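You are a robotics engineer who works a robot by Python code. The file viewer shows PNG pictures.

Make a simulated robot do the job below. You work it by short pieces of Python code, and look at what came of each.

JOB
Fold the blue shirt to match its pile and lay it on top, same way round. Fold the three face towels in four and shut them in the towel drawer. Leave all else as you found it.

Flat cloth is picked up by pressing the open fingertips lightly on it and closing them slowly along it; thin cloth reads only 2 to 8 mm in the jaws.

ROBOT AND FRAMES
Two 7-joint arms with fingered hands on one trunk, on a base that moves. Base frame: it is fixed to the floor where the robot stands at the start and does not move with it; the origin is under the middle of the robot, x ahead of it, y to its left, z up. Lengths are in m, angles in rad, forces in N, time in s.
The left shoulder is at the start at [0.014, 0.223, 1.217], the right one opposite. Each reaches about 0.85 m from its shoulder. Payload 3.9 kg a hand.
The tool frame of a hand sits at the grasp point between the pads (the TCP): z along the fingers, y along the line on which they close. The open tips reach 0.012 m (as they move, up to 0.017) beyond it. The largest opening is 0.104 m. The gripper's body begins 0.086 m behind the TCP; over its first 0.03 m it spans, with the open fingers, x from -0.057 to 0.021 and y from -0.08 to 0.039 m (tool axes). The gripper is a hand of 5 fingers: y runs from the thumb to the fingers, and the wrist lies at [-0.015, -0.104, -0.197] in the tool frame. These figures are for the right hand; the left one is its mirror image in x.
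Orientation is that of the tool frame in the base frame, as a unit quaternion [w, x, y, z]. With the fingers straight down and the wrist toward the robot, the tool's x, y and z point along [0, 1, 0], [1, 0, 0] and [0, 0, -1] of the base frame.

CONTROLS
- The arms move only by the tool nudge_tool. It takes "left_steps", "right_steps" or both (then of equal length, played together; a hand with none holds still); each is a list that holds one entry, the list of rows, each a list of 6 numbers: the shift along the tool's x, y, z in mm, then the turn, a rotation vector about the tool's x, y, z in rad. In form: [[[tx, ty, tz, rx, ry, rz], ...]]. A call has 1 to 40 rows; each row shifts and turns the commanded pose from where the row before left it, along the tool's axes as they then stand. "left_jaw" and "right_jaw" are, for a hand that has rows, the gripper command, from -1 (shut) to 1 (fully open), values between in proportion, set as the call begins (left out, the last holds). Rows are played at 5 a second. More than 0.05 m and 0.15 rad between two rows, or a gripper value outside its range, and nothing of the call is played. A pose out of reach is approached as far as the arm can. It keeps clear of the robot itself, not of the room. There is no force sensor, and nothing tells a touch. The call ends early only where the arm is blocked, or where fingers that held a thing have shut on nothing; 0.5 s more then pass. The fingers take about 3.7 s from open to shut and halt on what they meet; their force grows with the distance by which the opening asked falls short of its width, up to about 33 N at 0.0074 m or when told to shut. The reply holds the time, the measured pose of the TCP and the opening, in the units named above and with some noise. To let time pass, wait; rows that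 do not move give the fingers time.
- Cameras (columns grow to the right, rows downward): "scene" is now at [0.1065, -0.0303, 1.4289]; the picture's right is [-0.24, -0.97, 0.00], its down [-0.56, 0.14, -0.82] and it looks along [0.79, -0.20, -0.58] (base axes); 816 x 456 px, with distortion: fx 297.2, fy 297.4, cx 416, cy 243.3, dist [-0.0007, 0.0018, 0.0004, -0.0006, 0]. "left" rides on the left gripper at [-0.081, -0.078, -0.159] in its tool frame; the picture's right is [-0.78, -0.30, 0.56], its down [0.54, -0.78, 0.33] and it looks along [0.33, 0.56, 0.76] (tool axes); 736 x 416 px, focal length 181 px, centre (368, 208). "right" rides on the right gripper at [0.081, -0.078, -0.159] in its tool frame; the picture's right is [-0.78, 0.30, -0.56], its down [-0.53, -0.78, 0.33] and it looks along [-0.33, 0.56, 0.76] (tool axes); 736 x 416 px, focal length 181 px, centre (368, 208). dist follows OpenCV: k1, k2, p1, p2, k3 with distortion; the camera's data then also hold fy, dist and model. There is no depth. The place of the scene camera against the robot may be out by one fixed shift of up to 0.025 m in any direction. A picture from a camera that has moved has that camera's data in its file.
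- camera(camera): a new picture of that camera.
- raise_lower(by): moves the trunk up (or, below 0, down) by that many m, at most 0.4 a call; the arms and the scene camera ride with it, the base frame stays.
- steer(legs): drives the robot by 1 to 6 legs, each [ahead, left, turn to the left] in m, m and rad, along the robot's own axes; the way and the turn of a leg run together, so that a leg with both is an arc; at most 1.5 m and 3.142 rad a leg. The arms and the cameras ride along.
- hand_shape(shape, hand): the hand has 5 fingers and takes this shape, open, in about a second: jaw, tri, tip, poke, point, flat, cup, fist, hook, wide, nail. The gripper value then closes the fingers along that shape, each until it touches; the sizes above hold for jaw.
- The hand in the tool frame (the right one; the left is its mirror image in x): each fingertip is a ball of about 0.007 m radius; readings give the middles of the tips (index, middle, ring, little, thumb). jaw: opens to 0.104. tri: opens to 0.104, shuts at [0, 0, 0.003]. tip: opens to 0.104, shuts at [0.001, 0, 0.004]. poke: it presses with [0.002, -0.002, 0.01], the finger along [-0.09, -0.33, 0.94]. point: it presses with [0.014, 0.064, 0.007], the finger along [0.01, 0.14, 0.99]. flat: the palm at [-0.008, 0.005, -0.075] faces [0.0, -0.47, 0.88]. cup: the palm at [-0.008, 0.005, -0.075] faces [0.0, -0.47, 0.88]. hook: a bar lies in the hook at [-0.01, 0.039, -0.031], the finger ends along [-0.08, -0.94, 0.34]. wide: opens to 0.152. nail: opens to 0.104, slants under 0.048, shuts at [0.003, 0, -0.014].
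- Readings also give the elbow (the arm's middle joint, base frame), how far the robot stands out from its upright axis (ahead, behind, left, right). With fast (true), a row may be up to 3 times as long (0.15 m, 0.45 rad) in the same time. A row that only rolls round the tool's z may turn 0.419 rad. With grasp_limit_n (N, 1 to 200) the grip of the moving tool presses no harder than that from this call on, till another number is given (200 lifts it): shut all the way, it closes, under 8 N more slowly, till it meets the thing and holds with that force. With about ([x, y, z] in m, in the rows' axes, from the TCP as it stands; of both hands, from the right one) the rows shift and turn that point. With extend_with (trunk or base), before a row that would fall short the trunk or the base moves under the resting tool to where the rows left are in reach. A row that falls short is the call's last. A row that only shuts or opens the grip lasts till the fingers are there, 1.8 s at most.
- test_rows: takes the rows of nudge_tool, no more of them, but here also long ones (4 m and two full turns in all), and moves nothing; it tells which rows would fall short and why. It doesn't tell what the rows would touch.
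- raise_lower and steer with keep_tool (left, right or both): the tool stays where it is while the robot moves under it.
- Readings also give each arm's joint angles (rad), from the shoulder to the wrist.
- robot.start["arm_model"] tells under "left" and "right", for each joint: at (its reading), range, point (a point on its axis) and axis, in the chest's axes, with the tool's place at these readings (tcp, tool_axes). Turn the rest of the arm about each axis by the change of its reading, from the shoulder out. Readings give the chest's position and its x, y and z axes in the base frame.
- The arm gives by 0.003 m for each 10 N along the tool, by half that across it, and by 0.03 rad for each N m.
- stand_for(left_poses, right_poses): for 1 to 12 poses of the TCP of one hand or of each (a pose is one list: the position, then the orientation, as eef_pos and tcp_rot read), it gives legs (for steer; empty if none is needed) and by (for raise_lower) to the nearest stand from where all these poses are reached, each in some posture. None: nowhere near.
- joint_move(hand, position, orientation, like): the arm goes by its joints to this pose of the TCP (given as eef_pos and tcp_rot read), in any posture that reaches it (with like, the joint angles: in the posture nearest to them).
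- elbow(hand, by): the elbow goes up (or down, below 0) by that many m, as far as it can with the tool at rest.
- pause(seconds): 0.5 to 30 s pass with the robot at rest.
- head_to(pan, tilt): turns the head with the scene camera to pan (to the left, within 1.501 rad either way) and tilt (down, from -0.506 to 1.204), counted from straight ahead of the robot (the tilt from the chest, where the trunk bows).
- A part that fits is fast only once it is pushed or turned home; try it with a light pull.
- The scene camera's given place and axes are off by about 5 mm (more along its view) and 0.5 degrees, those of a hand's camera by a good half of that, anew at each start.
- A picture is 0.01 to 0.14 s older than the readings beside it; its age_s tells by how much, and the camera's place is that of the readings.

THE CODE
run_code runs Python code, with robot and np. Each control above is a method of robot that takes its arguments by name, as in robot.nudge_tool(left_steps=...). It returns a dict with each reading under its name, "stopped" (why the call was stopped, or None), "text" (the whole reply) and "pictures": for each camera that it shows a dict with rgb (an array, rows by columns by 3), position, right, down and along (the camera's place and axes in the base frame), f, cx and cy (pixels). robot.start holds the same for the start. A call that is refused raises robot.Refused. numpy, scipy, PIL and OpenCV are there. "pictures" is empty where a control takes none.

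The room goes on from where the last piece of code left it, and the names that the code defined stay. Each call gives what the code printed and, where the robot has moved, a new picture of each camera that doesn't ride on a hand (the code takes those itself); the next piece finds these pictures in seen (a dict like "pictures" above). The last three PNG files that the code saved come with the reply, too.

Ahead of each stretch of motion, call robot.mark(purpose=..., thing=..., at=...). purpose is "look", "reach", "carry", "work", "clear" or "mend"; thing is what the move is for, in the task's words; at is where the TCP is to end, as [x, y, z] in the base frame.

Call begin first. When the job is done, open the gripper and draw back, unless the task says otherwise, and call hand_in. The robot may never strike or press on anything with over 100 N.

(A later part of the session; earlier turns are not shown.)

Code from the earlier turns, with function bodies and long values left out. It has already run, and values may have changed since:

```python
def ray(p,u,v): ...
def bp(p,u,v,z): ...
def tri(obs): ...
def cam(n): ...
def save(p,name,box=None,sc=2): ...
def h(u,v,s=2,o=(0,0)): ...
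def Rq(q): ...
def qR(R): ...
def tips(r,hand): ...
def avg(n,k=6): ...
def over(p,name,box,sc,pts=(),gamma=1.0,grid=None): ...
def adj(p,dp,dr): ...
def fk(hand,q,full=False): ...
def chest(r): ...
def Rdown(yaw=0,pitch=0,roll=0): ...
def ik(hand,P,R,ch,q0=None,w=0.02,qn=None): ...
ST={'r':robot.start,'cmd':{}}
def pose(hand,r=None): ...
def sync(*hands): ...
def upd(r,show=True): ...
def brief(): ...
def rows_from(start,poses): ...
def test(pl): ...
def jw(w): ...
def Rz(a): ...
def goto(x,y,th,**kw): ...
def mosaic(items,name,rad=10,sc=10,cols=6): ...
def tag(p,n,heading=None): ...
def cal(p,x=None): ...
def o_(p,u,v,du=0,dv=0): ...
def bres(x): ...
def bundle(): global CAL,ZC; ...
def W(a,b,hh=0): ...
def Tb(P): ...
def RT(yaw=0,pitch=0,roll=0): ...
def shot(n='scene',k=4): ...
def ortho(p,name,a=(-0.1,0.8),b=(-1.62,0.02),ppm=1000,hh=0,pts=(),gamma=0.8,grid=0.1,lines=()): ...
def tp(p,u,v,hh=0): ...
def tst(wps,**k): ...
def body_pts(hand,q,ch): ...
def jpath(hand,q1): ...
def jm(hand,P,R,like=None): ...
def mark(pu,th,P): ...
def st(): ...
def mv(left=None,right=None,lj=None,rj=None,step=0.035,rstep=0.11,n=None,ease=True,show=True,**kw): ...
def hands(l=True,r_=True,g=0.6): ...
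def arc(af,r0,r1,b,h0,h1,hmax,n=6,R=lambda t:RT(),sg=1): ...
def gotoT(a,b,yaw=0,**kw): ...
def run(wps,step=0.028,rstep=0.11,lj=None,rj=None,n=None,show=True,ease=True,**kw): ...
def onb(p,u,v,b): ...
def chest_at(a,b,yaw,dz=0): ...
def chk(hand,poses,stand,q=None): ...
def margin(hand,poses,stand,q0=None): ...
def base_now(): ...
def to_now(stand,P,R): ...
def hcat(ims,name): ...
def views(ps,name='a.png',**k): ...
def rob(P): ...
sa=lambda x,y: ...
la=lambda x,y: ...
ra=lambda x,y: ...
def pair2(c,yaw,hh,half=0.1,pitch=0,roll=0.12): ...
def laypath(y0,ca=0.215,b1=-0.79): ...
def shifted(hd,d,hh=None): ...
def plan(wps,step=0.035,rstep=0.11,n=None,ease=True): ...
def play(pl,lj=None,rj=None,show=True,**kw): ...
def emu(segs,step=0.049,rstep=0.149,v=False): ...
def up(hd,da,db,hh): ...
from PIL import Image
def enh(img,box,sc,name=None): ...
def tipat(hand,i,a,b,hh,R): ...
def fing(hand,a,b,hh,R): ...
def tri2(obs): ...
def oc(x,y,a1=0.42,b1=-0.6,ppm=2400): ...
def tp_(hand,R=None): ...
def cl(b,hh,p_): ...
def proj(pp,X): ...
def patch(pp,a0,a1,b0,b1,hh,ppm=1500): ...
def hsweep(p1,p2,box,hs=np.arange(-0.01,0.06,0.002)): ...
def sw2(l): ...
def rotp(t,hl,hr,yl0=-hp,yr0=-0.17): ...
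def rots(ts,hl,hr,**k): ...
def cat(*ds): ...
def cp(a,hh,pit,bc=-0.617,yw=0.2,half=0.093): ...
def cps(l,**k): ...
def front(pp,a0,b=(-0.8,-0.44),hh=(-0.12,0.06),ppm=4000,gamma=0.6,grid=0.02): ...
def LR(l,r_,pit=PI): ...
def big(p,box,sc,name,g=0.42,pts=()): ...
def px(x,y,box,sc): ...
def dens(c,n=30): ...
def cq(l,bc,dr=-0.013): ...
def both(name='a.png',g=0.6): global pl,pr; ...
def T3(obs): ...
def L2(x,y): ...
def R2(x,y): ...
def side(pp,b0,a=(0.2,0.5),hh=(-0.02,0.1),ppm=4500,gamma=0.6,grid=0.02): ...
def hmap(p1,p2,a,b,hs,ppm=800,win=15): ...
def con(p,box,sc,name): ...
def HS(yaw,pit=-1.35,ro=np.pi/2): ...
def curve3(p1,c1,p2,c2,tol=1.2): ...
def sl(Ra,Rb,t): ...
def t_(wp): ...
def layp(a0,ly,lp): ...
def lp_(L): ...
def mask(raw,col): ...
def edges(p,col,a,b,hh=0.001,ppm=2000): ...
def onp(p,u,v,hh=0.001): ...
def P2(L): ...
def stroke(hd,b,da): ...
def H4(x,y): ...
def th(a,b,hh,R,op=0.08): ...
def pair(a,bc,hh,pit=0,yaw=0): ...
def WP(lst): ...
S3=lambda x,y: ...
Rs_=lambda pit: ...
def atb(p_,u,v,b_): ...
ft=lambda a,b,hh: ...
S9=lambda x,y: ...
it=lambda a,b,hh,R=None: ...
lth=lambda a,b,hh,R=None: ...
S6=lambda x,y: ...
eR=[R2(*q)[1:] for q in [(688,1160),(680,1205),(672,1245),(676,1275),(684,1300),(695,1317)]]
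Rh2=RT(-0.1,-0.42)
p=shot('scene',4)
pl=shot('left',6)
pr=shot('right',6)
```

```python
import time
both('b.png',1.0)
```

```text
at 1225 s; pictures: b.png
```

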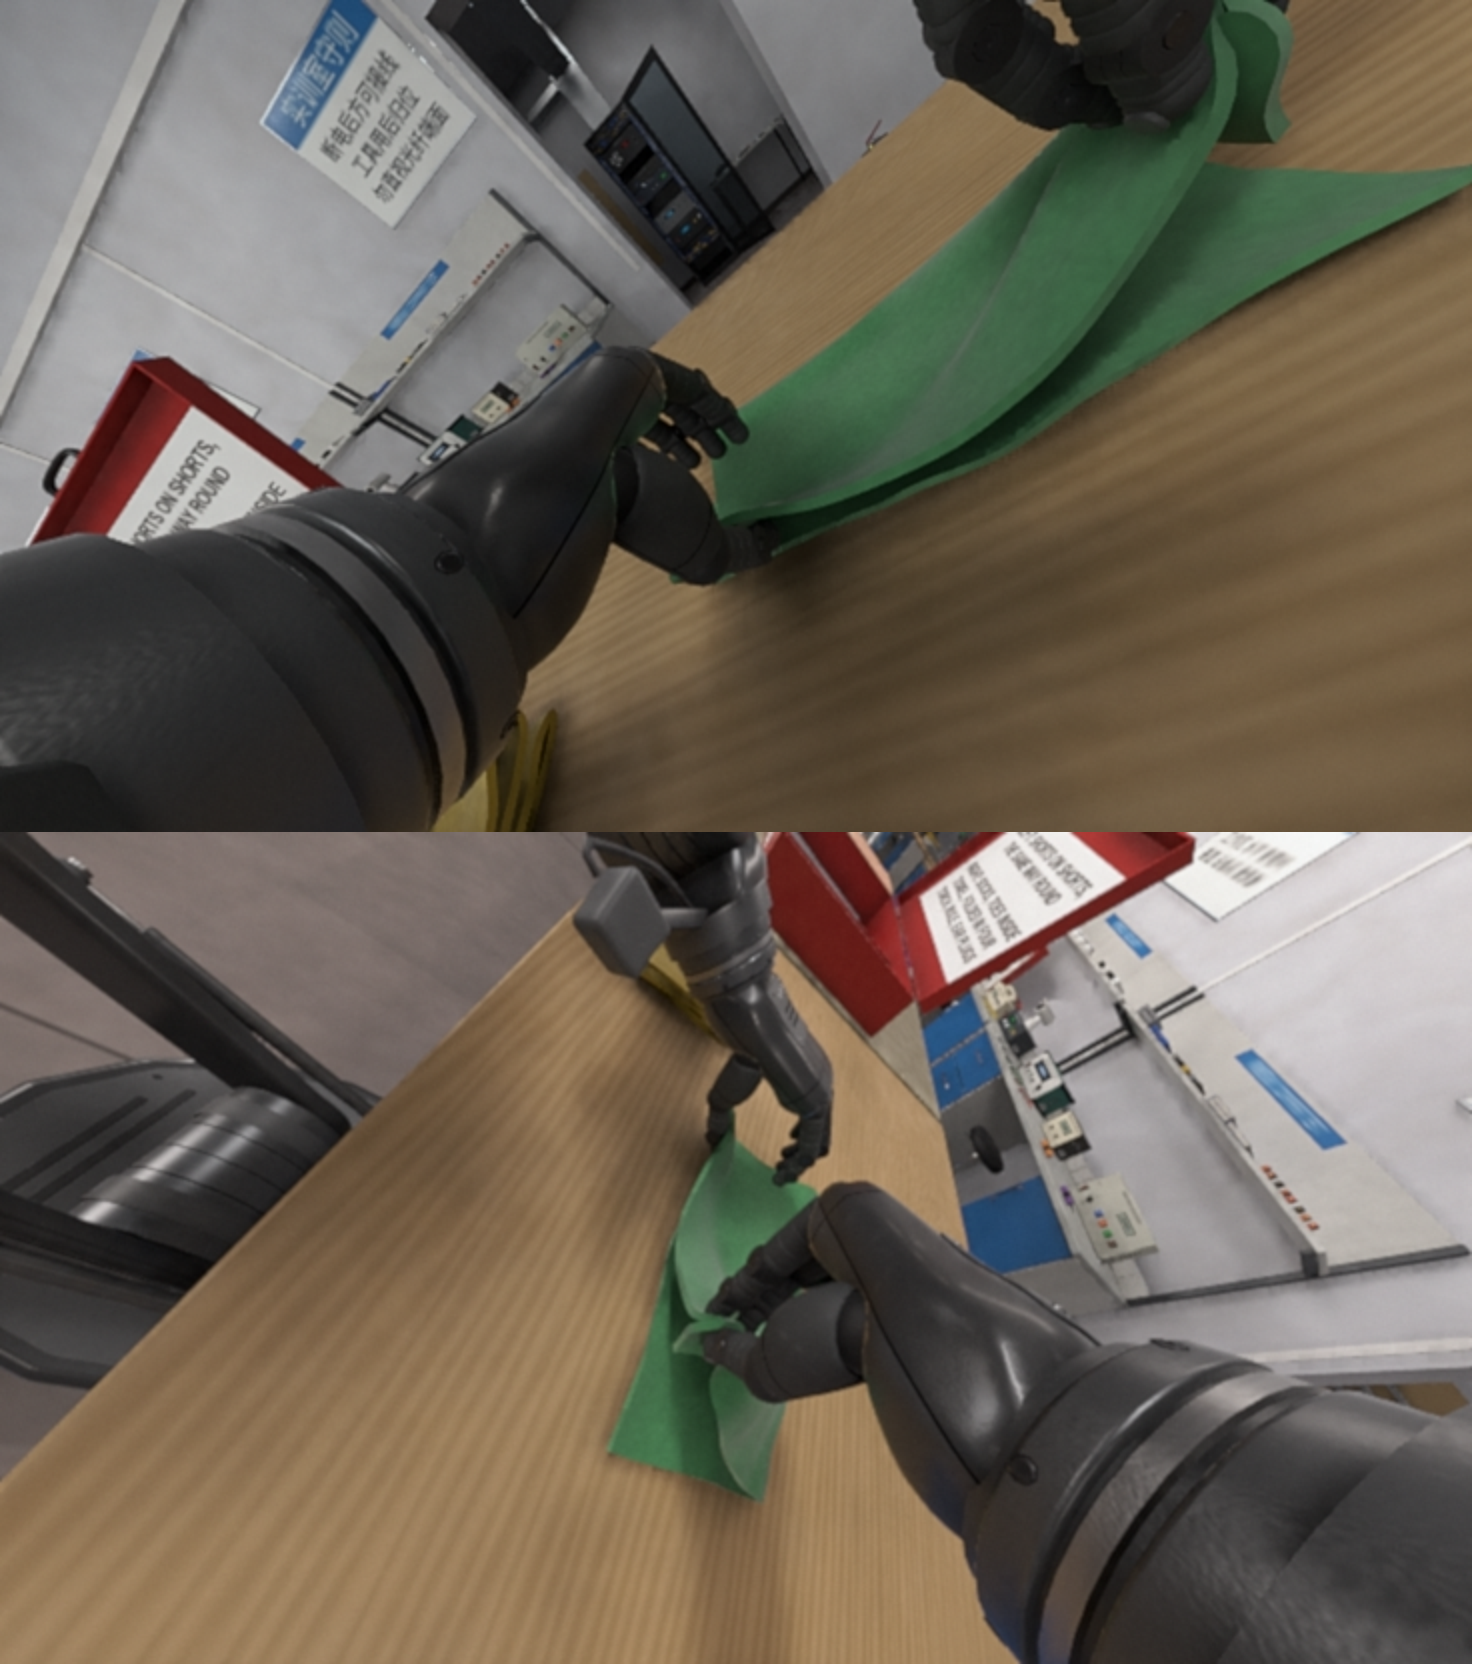

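```python
p=shot('scene',4)
over(p,'s.png',(330,150,550,290),6)
M=Image.new('RGB',(1500,700))
M.paste(over(pl,None,(300,190,450,320),5,[],0.7),(0,0)); M.paste(over(pr,None,(310,120,460,260),5,[],0.7),(750,0)); M.save('z.png')
st()
```

```text
left T [ 0.2337 -0.5208  0.0284] err [-0.3 -0.  -0.1] rot [ 0.003  0.002 -0.003] w 0.0442 tips h [36.4, 36.4, 40.4, 51.8, 13.3]
right T [ 0.1988 -0.6979  0.0873] err [-1.2  0.1 -0.7] rot [ 0.002  0.001 -0.003] w 0.0 tips h [82.8, 83.2, 88.0, 101.8, 83.3]
at 1225 s; pictures: s.png, z.png
```

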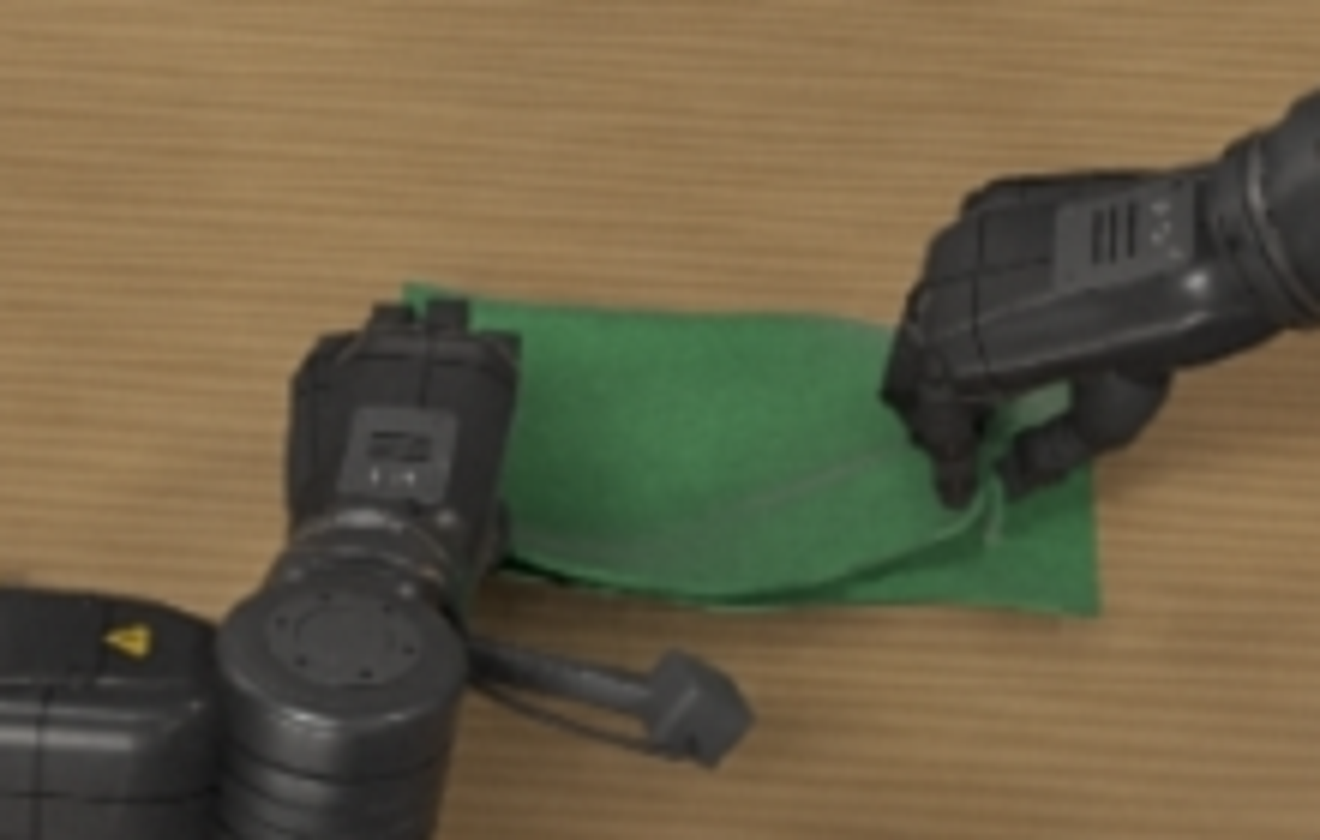

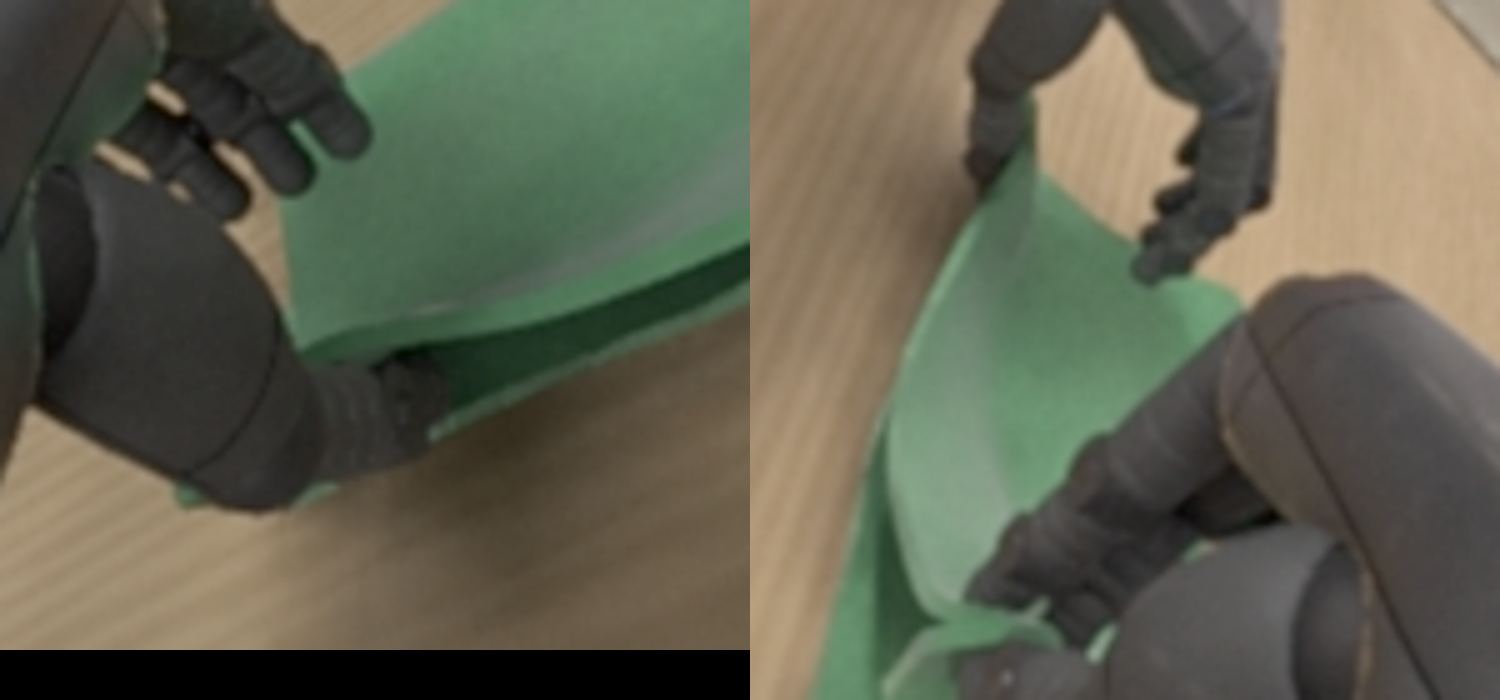

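```python
P0,R0=ST['cmd']['left']
P1=P0-R0[:,1]*0.018
mark('mend','green face towel',P1)
mv(left=[(P1,R0)],n=10,ease=False,lj=0)
both('b.png',1.0)
M=Image.new('RGB',(1500,700))
M.paste(over(pl,None,(300,170,450,310),5,[],0.7),(0,0)); M.paste(over(pr,None,(310,120,460,260),5,[],0.7),(750,0)); M.save('z.png')
```

```text
t 1227.6
left T [ 0.2172 -0.5191  0.0209] err [-0.5  0.1 -0.2] rot [ 0.003  0.002 -0.003] w 0.0 tips h [17.7, 17.5, 20.3, 32.7, 15.1]
right T [ 0.1987 -0.6979  0.0874] err [-1.3  0.1 -0.6] rot [ 0.002  0.001 -0.003] w 0.0 tips h [82.9, 83.3, 88.1, 101.9, 83.4]
at 1228 s; pictures: scene, b.png, z.png
```

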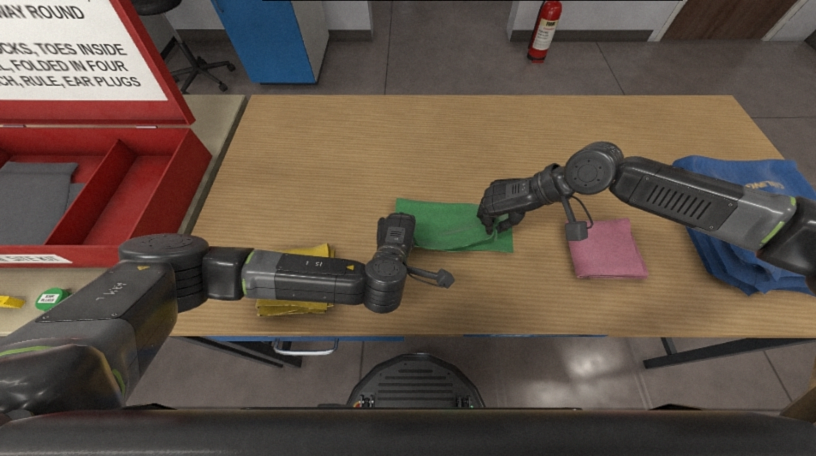

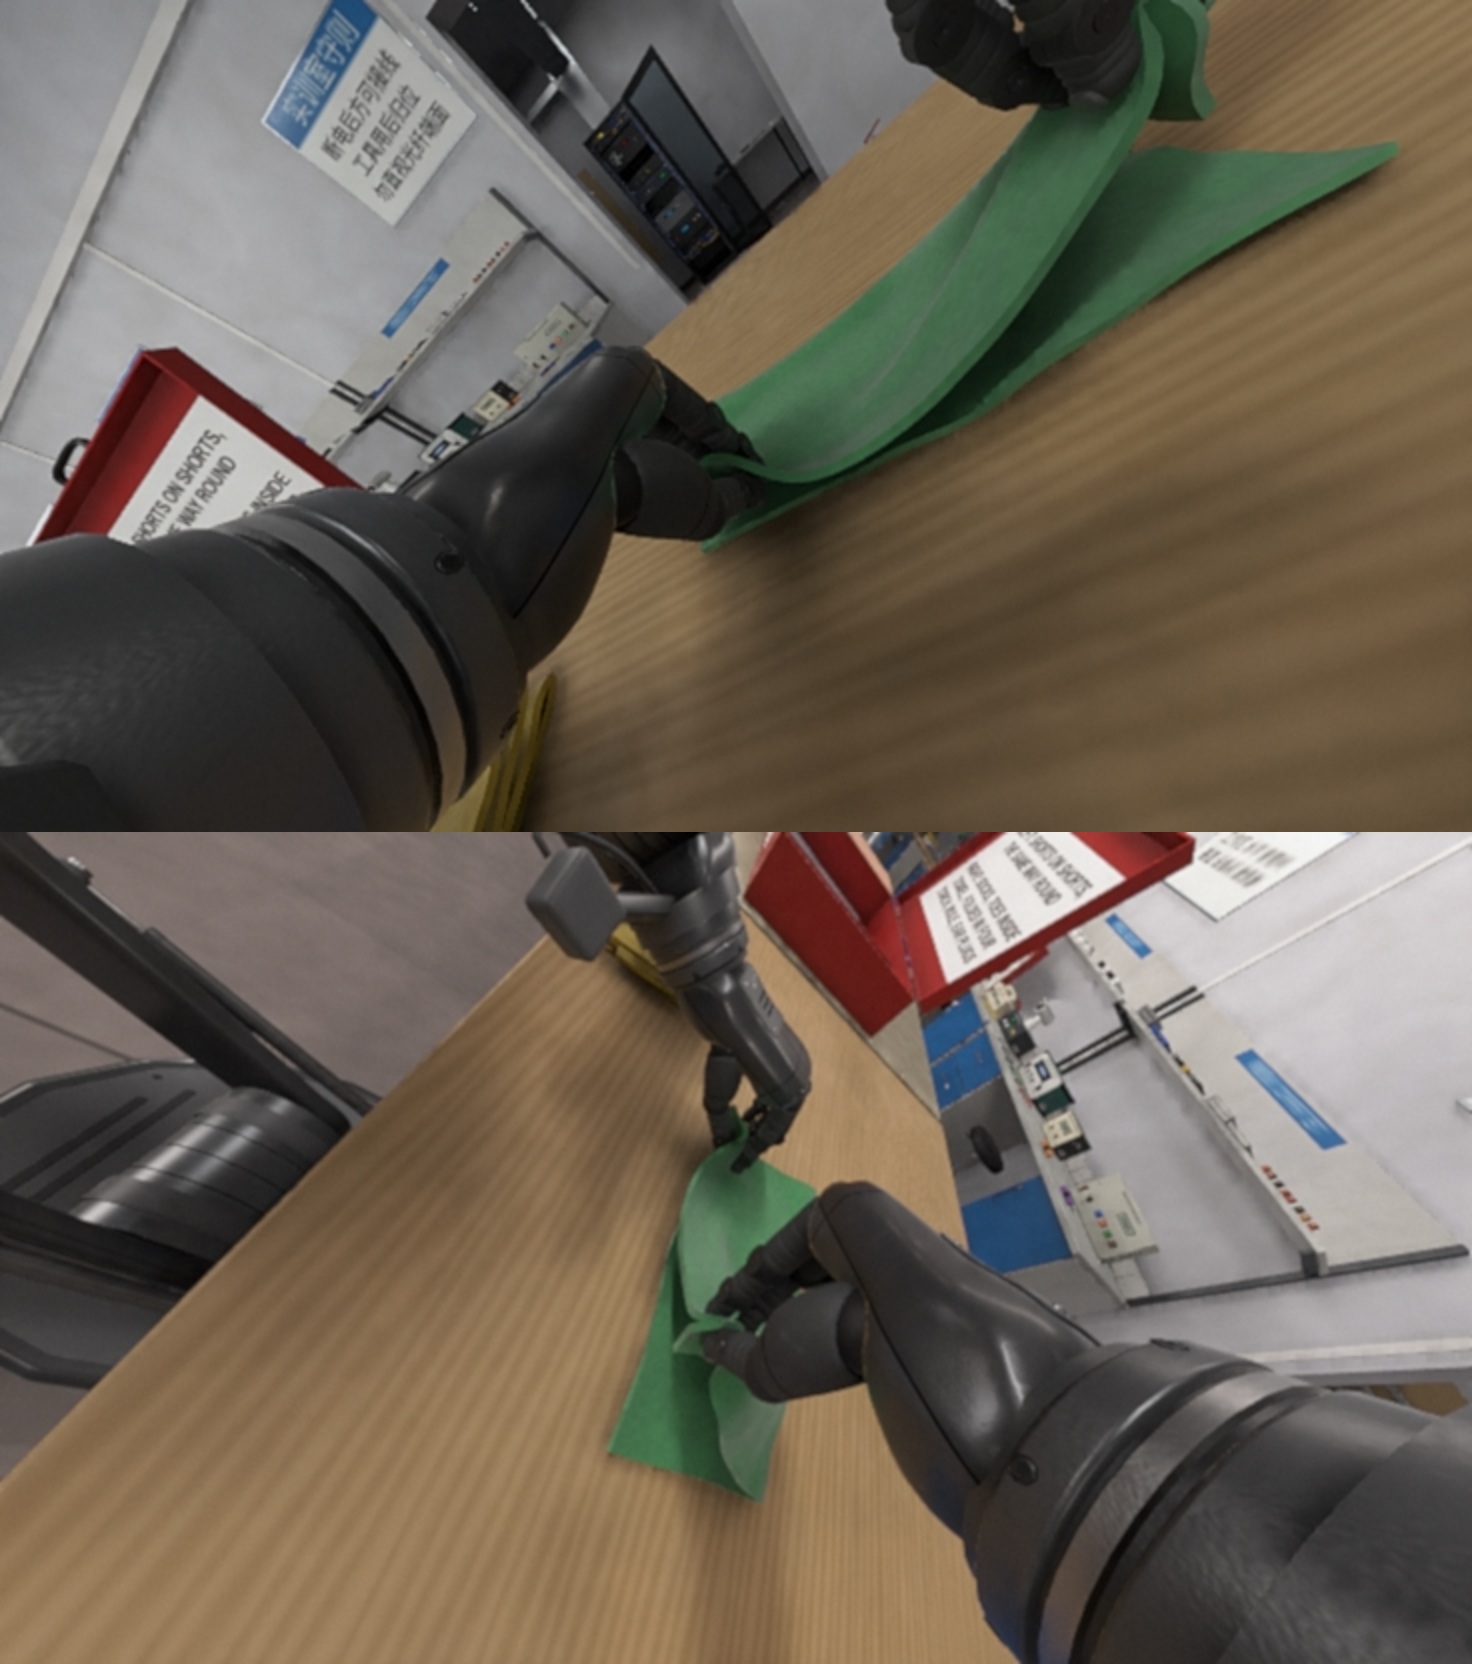

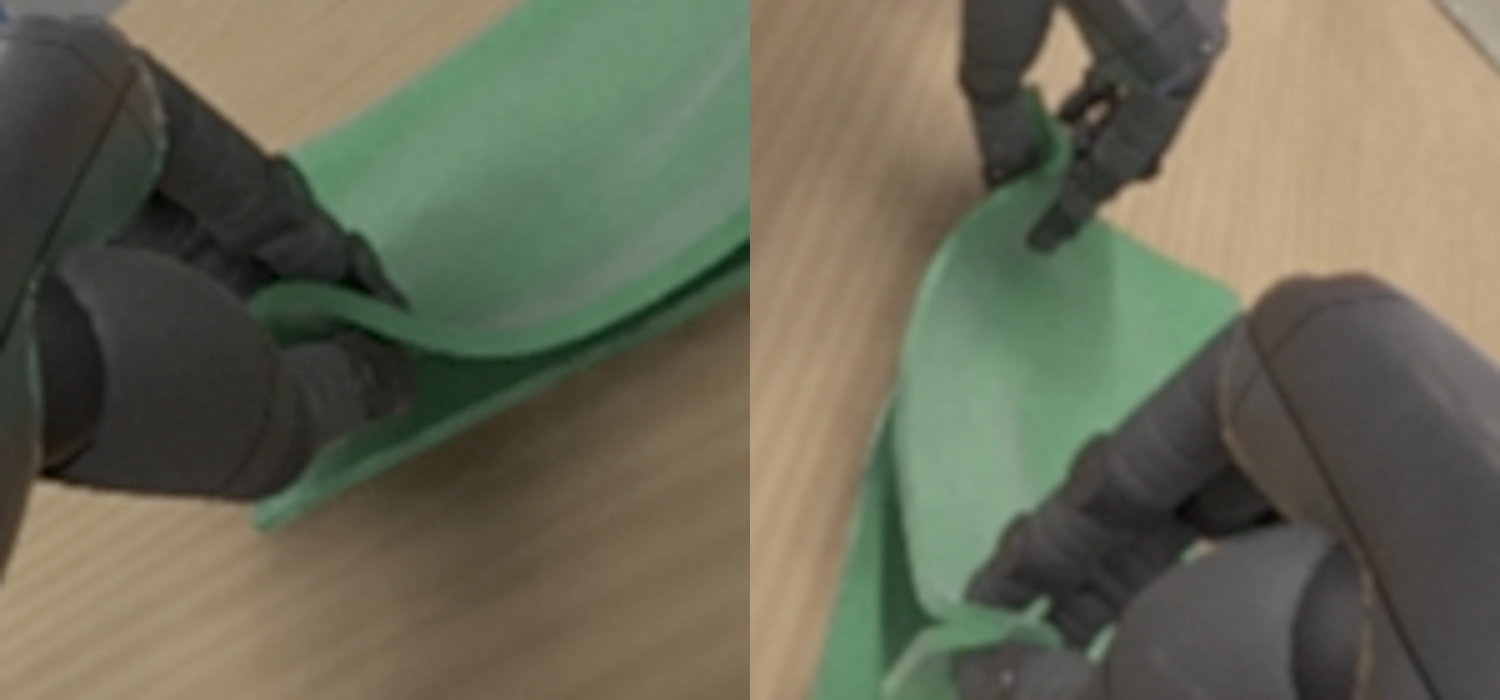

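```python
Rl=RT(-0.1,-0.40)
Rr=RT(1.3,-0.03,-0.05)
wl=[(W(0.245,-0.512,0.075),Rl),(W(0.30,-0.512,0.115),Rl),(W(0.355,-0.515,0.122),Rl)]
wr=[(W(0.228,-0.703,0.105),RT(1.37,-0.03,-0.05)),(W(0.285,-0.71,0.122),RT(1.33,-0.03,-0.05)),(W(0.338,-0.713,0.124),Rr)]
print(t_({'left':wl,'right':wr}))
mark('mend','green face towel',wl[-1][0])
run({'left':wl,'right':wr},step=0.018)
both('b.png',0.8)
p=shot('scene',4); over(p,'s.png',(330,130,550,290),6)
```

```text
(9, 'every row is in reach')
t 1230.8
left T [ 0.3554 -0.5151  0.1222] err [ 0.4 -0.1  0.2] rot [ 0.003 -0.     0.004] w 0.0 tips h [120.8, 117.4, 121.6, 134.1, 117.2]
right T [ 0.3372 -0.7127  0.124 ] err [-0.8  0.3  0. ] rot [-0.004 -0.001 -0.   ] w 0.0 tips h [119.4, 119.9, 124.8, 138.7, 120.4]
at 1231 s; pictures: scene, b.png, s.png
```

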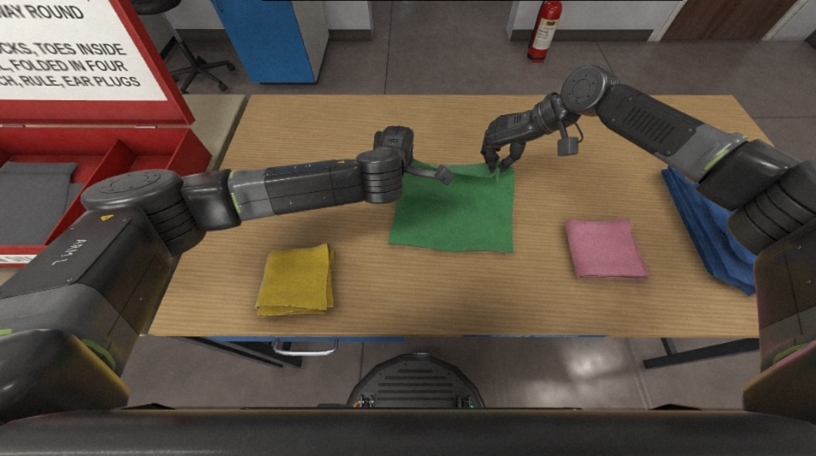

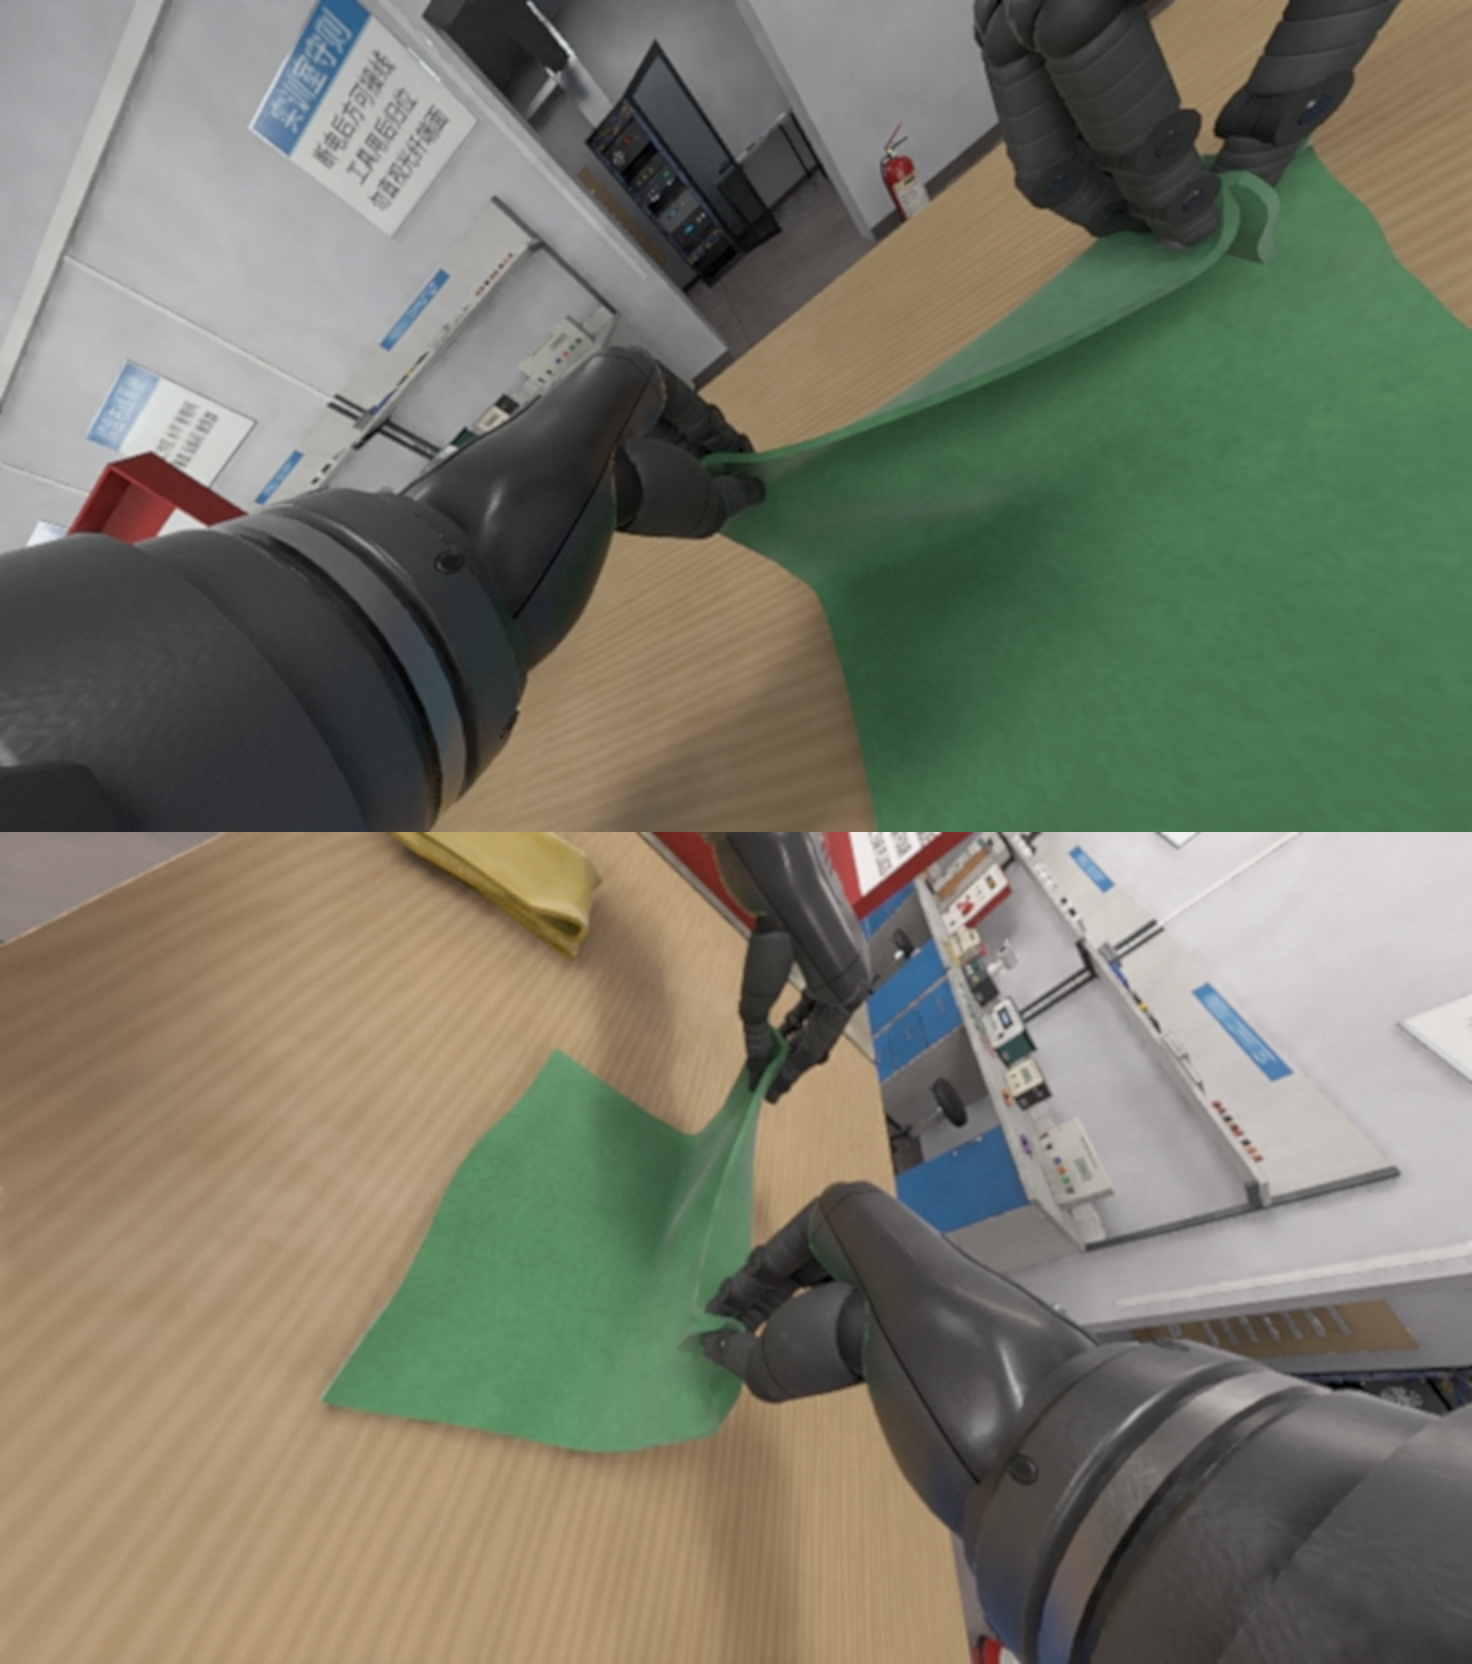

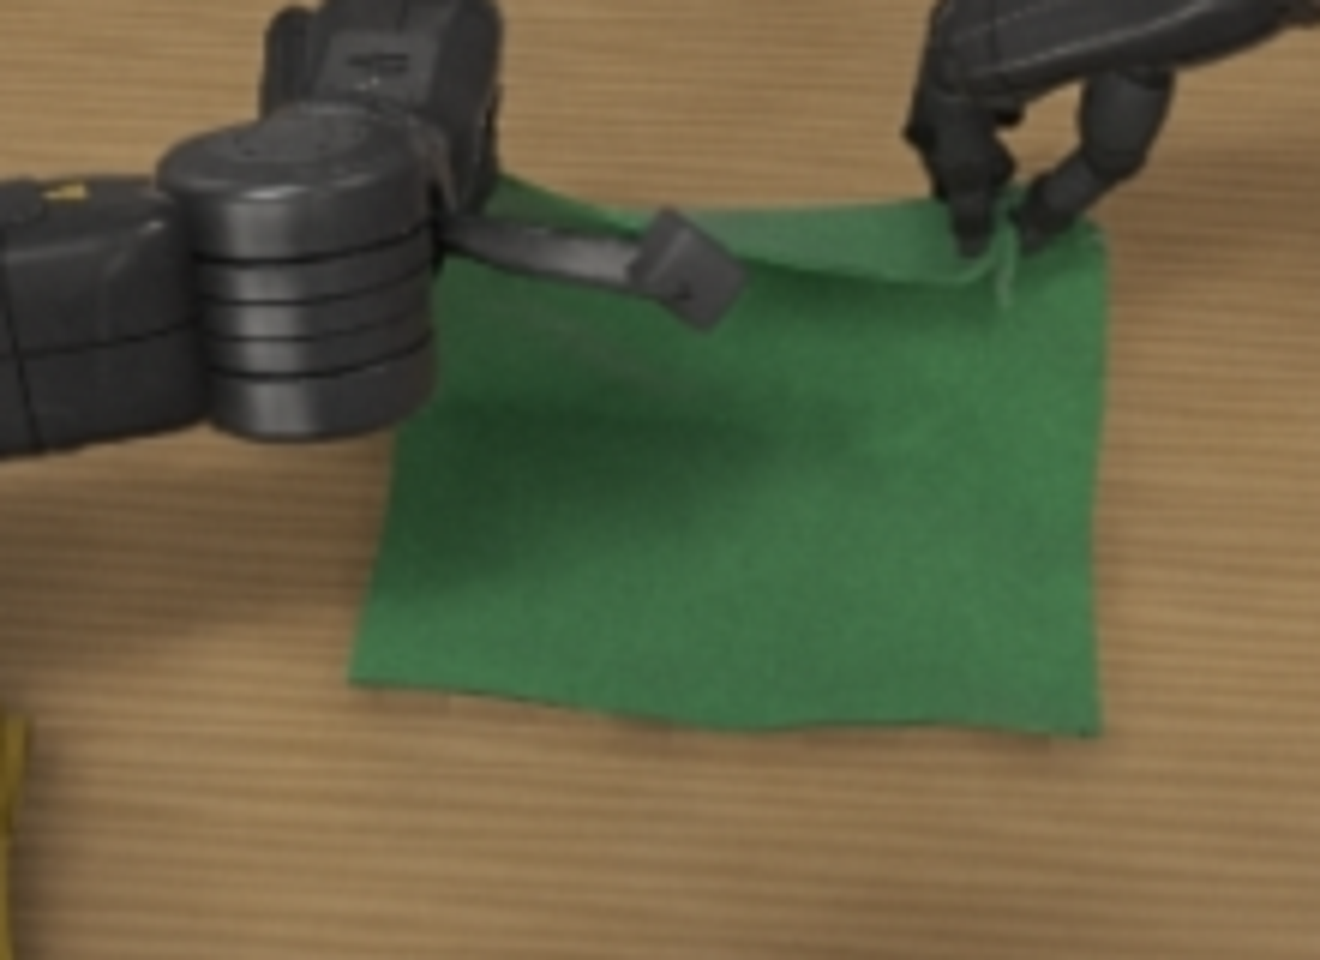

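```python
S6b=lambda x,y:(p,330+x/6-0.5,130+y/6-0.5)
print('LL corner',onp(*R2(558,1050)),onp(*S6b(350,685)))
print('LR corner',onp(*R2(324,1400)),onp(*S6b(1103,738)))
print('left kink',T3([R2(695,1135),L2(822,598)]),onp(*R2(695,1135)))
for q in [(460,1428),(530,1443),(600,1452),(660,1445),(715,1433),(742,1395)]: print(q,onp(*R2(*q)))
print('right edge pt',T3([R2(715,1433),S6b(1108,240)]), T3([R2(715,1433),L2(1310,145)]),T3([S6b(1108,240),L2(1310,145)]))
print('upper right corner',T3([L2(1268,262),S6b(1005,305)]))
ortho(pr,'o.png',a=(0.1,0.5),b=(-0.85,-0.4),ppm=2500,hh=0.001,grid=0.05)
```

```text
LL corner [ 0.2131 -0.4733  0.001 ] [ 0.2092 -0.4729  0.001 ]
LR corner [ 0.1876 -0.7642  0.001 ] [ 0.1861 -0.7667  0.001 ]
left kink (array([ 0.349, -0.491,  0.009]), [[-1.9, -0.0], [-1.9, -2.7]]) [ 0.3567 -0.4801  0.001 ]
(460, 1428) [ 0.246  -0.7724  0.001 ]
(530, 1443) [ 0.2835 -0.778   0.001 ]
(600, 1452) [ 0.327  -0.7811  0.001 ]
(660, 1445) [ 0.3697 -0.7751  0.001 ]
(715, 1433) [ 0.417  -0.7644  0.001 ]
(742, 1395) [ 0.4421 -0.7329  0.001 ]
right edge pt (array([ 0.347, -0.765,  0.104]), [[0.1, -0.0], [0.0, 0.0]]) (array([ 0.346, -0.765,  0.105]), [[0.1, -0.0], [0.2, 0.0]]) (array([ 0.345, -0.764,  0.106]), [[0.0, -0.1], [0.2, 0.1]])
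upper right corner (array([ 0.323, -0.724,  0.094]), [[-0.6, -0.5], [-0.0, 0.2]])
at 1231 s; pictures: o.png
```

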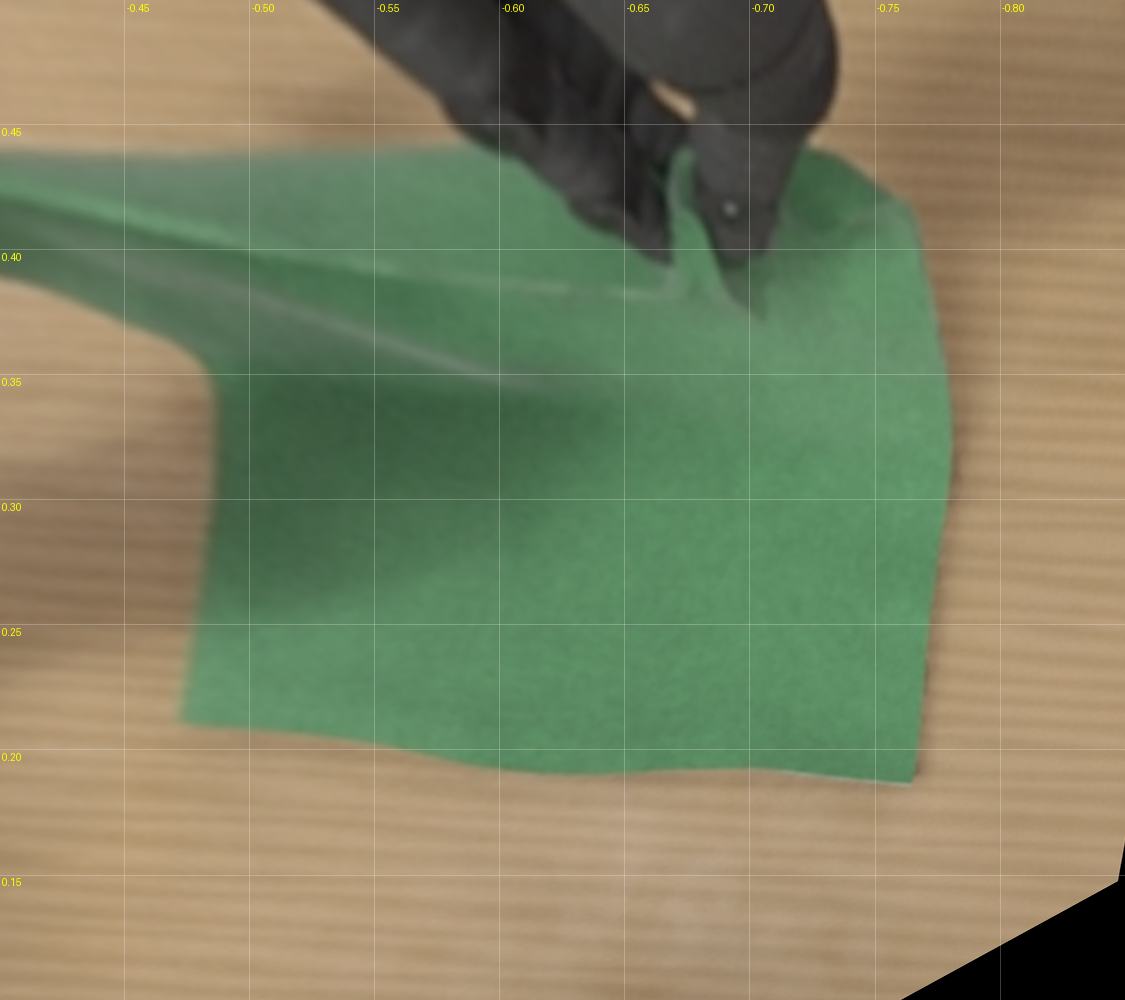

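```python
wl=[(W(0.374,-0.517,0.098),Rl),(W(0.345,-0.515,0.078),Rl),(W(0.30,-0.513,0.058),Rl),(W(0.262,-0.512,0.042),Rl)]
wr=[(W(0.357,-0.716,0.098),Rr),(W(0.326,-0.714,0.080),Rr),(W(0.281,-0.712,0.061),RT(1.33,-0.03,-0.05)),(W(0.241,-0.709,0.046),RT(1.36,-0.03,-0.05))]
print(t_({'left':wl,'right':wr}))
mark('mend','green face towel',wl[-1][0])
run({'left':wl,'right':wr},step=0.016)
both('b.png',0.8)
p=shot('scene',4); over(p,'s.png',(330,150,550,290),6)
```

```text
(8, 'every row is in reach')
t 1233.9
left T [ 0.2624 -0.5119  0.0411] err [ 0.4  0.1 -0.9] rot [ 0.001 -0.001  0.004] w 0.0 tips h [39.7, 36.3, 40.4, 52.9, 36.1]
right T [ 0.2401 -0.7092  0.0448] err [-0.9 -0.2 -1.2] rot [-0.001  0.002 -0.005] w 0.0 tips h [40.3, 40.7, 45.4, 59.3, 41.1]
at 1234 s; pictures: scene, b.png, s.png
```

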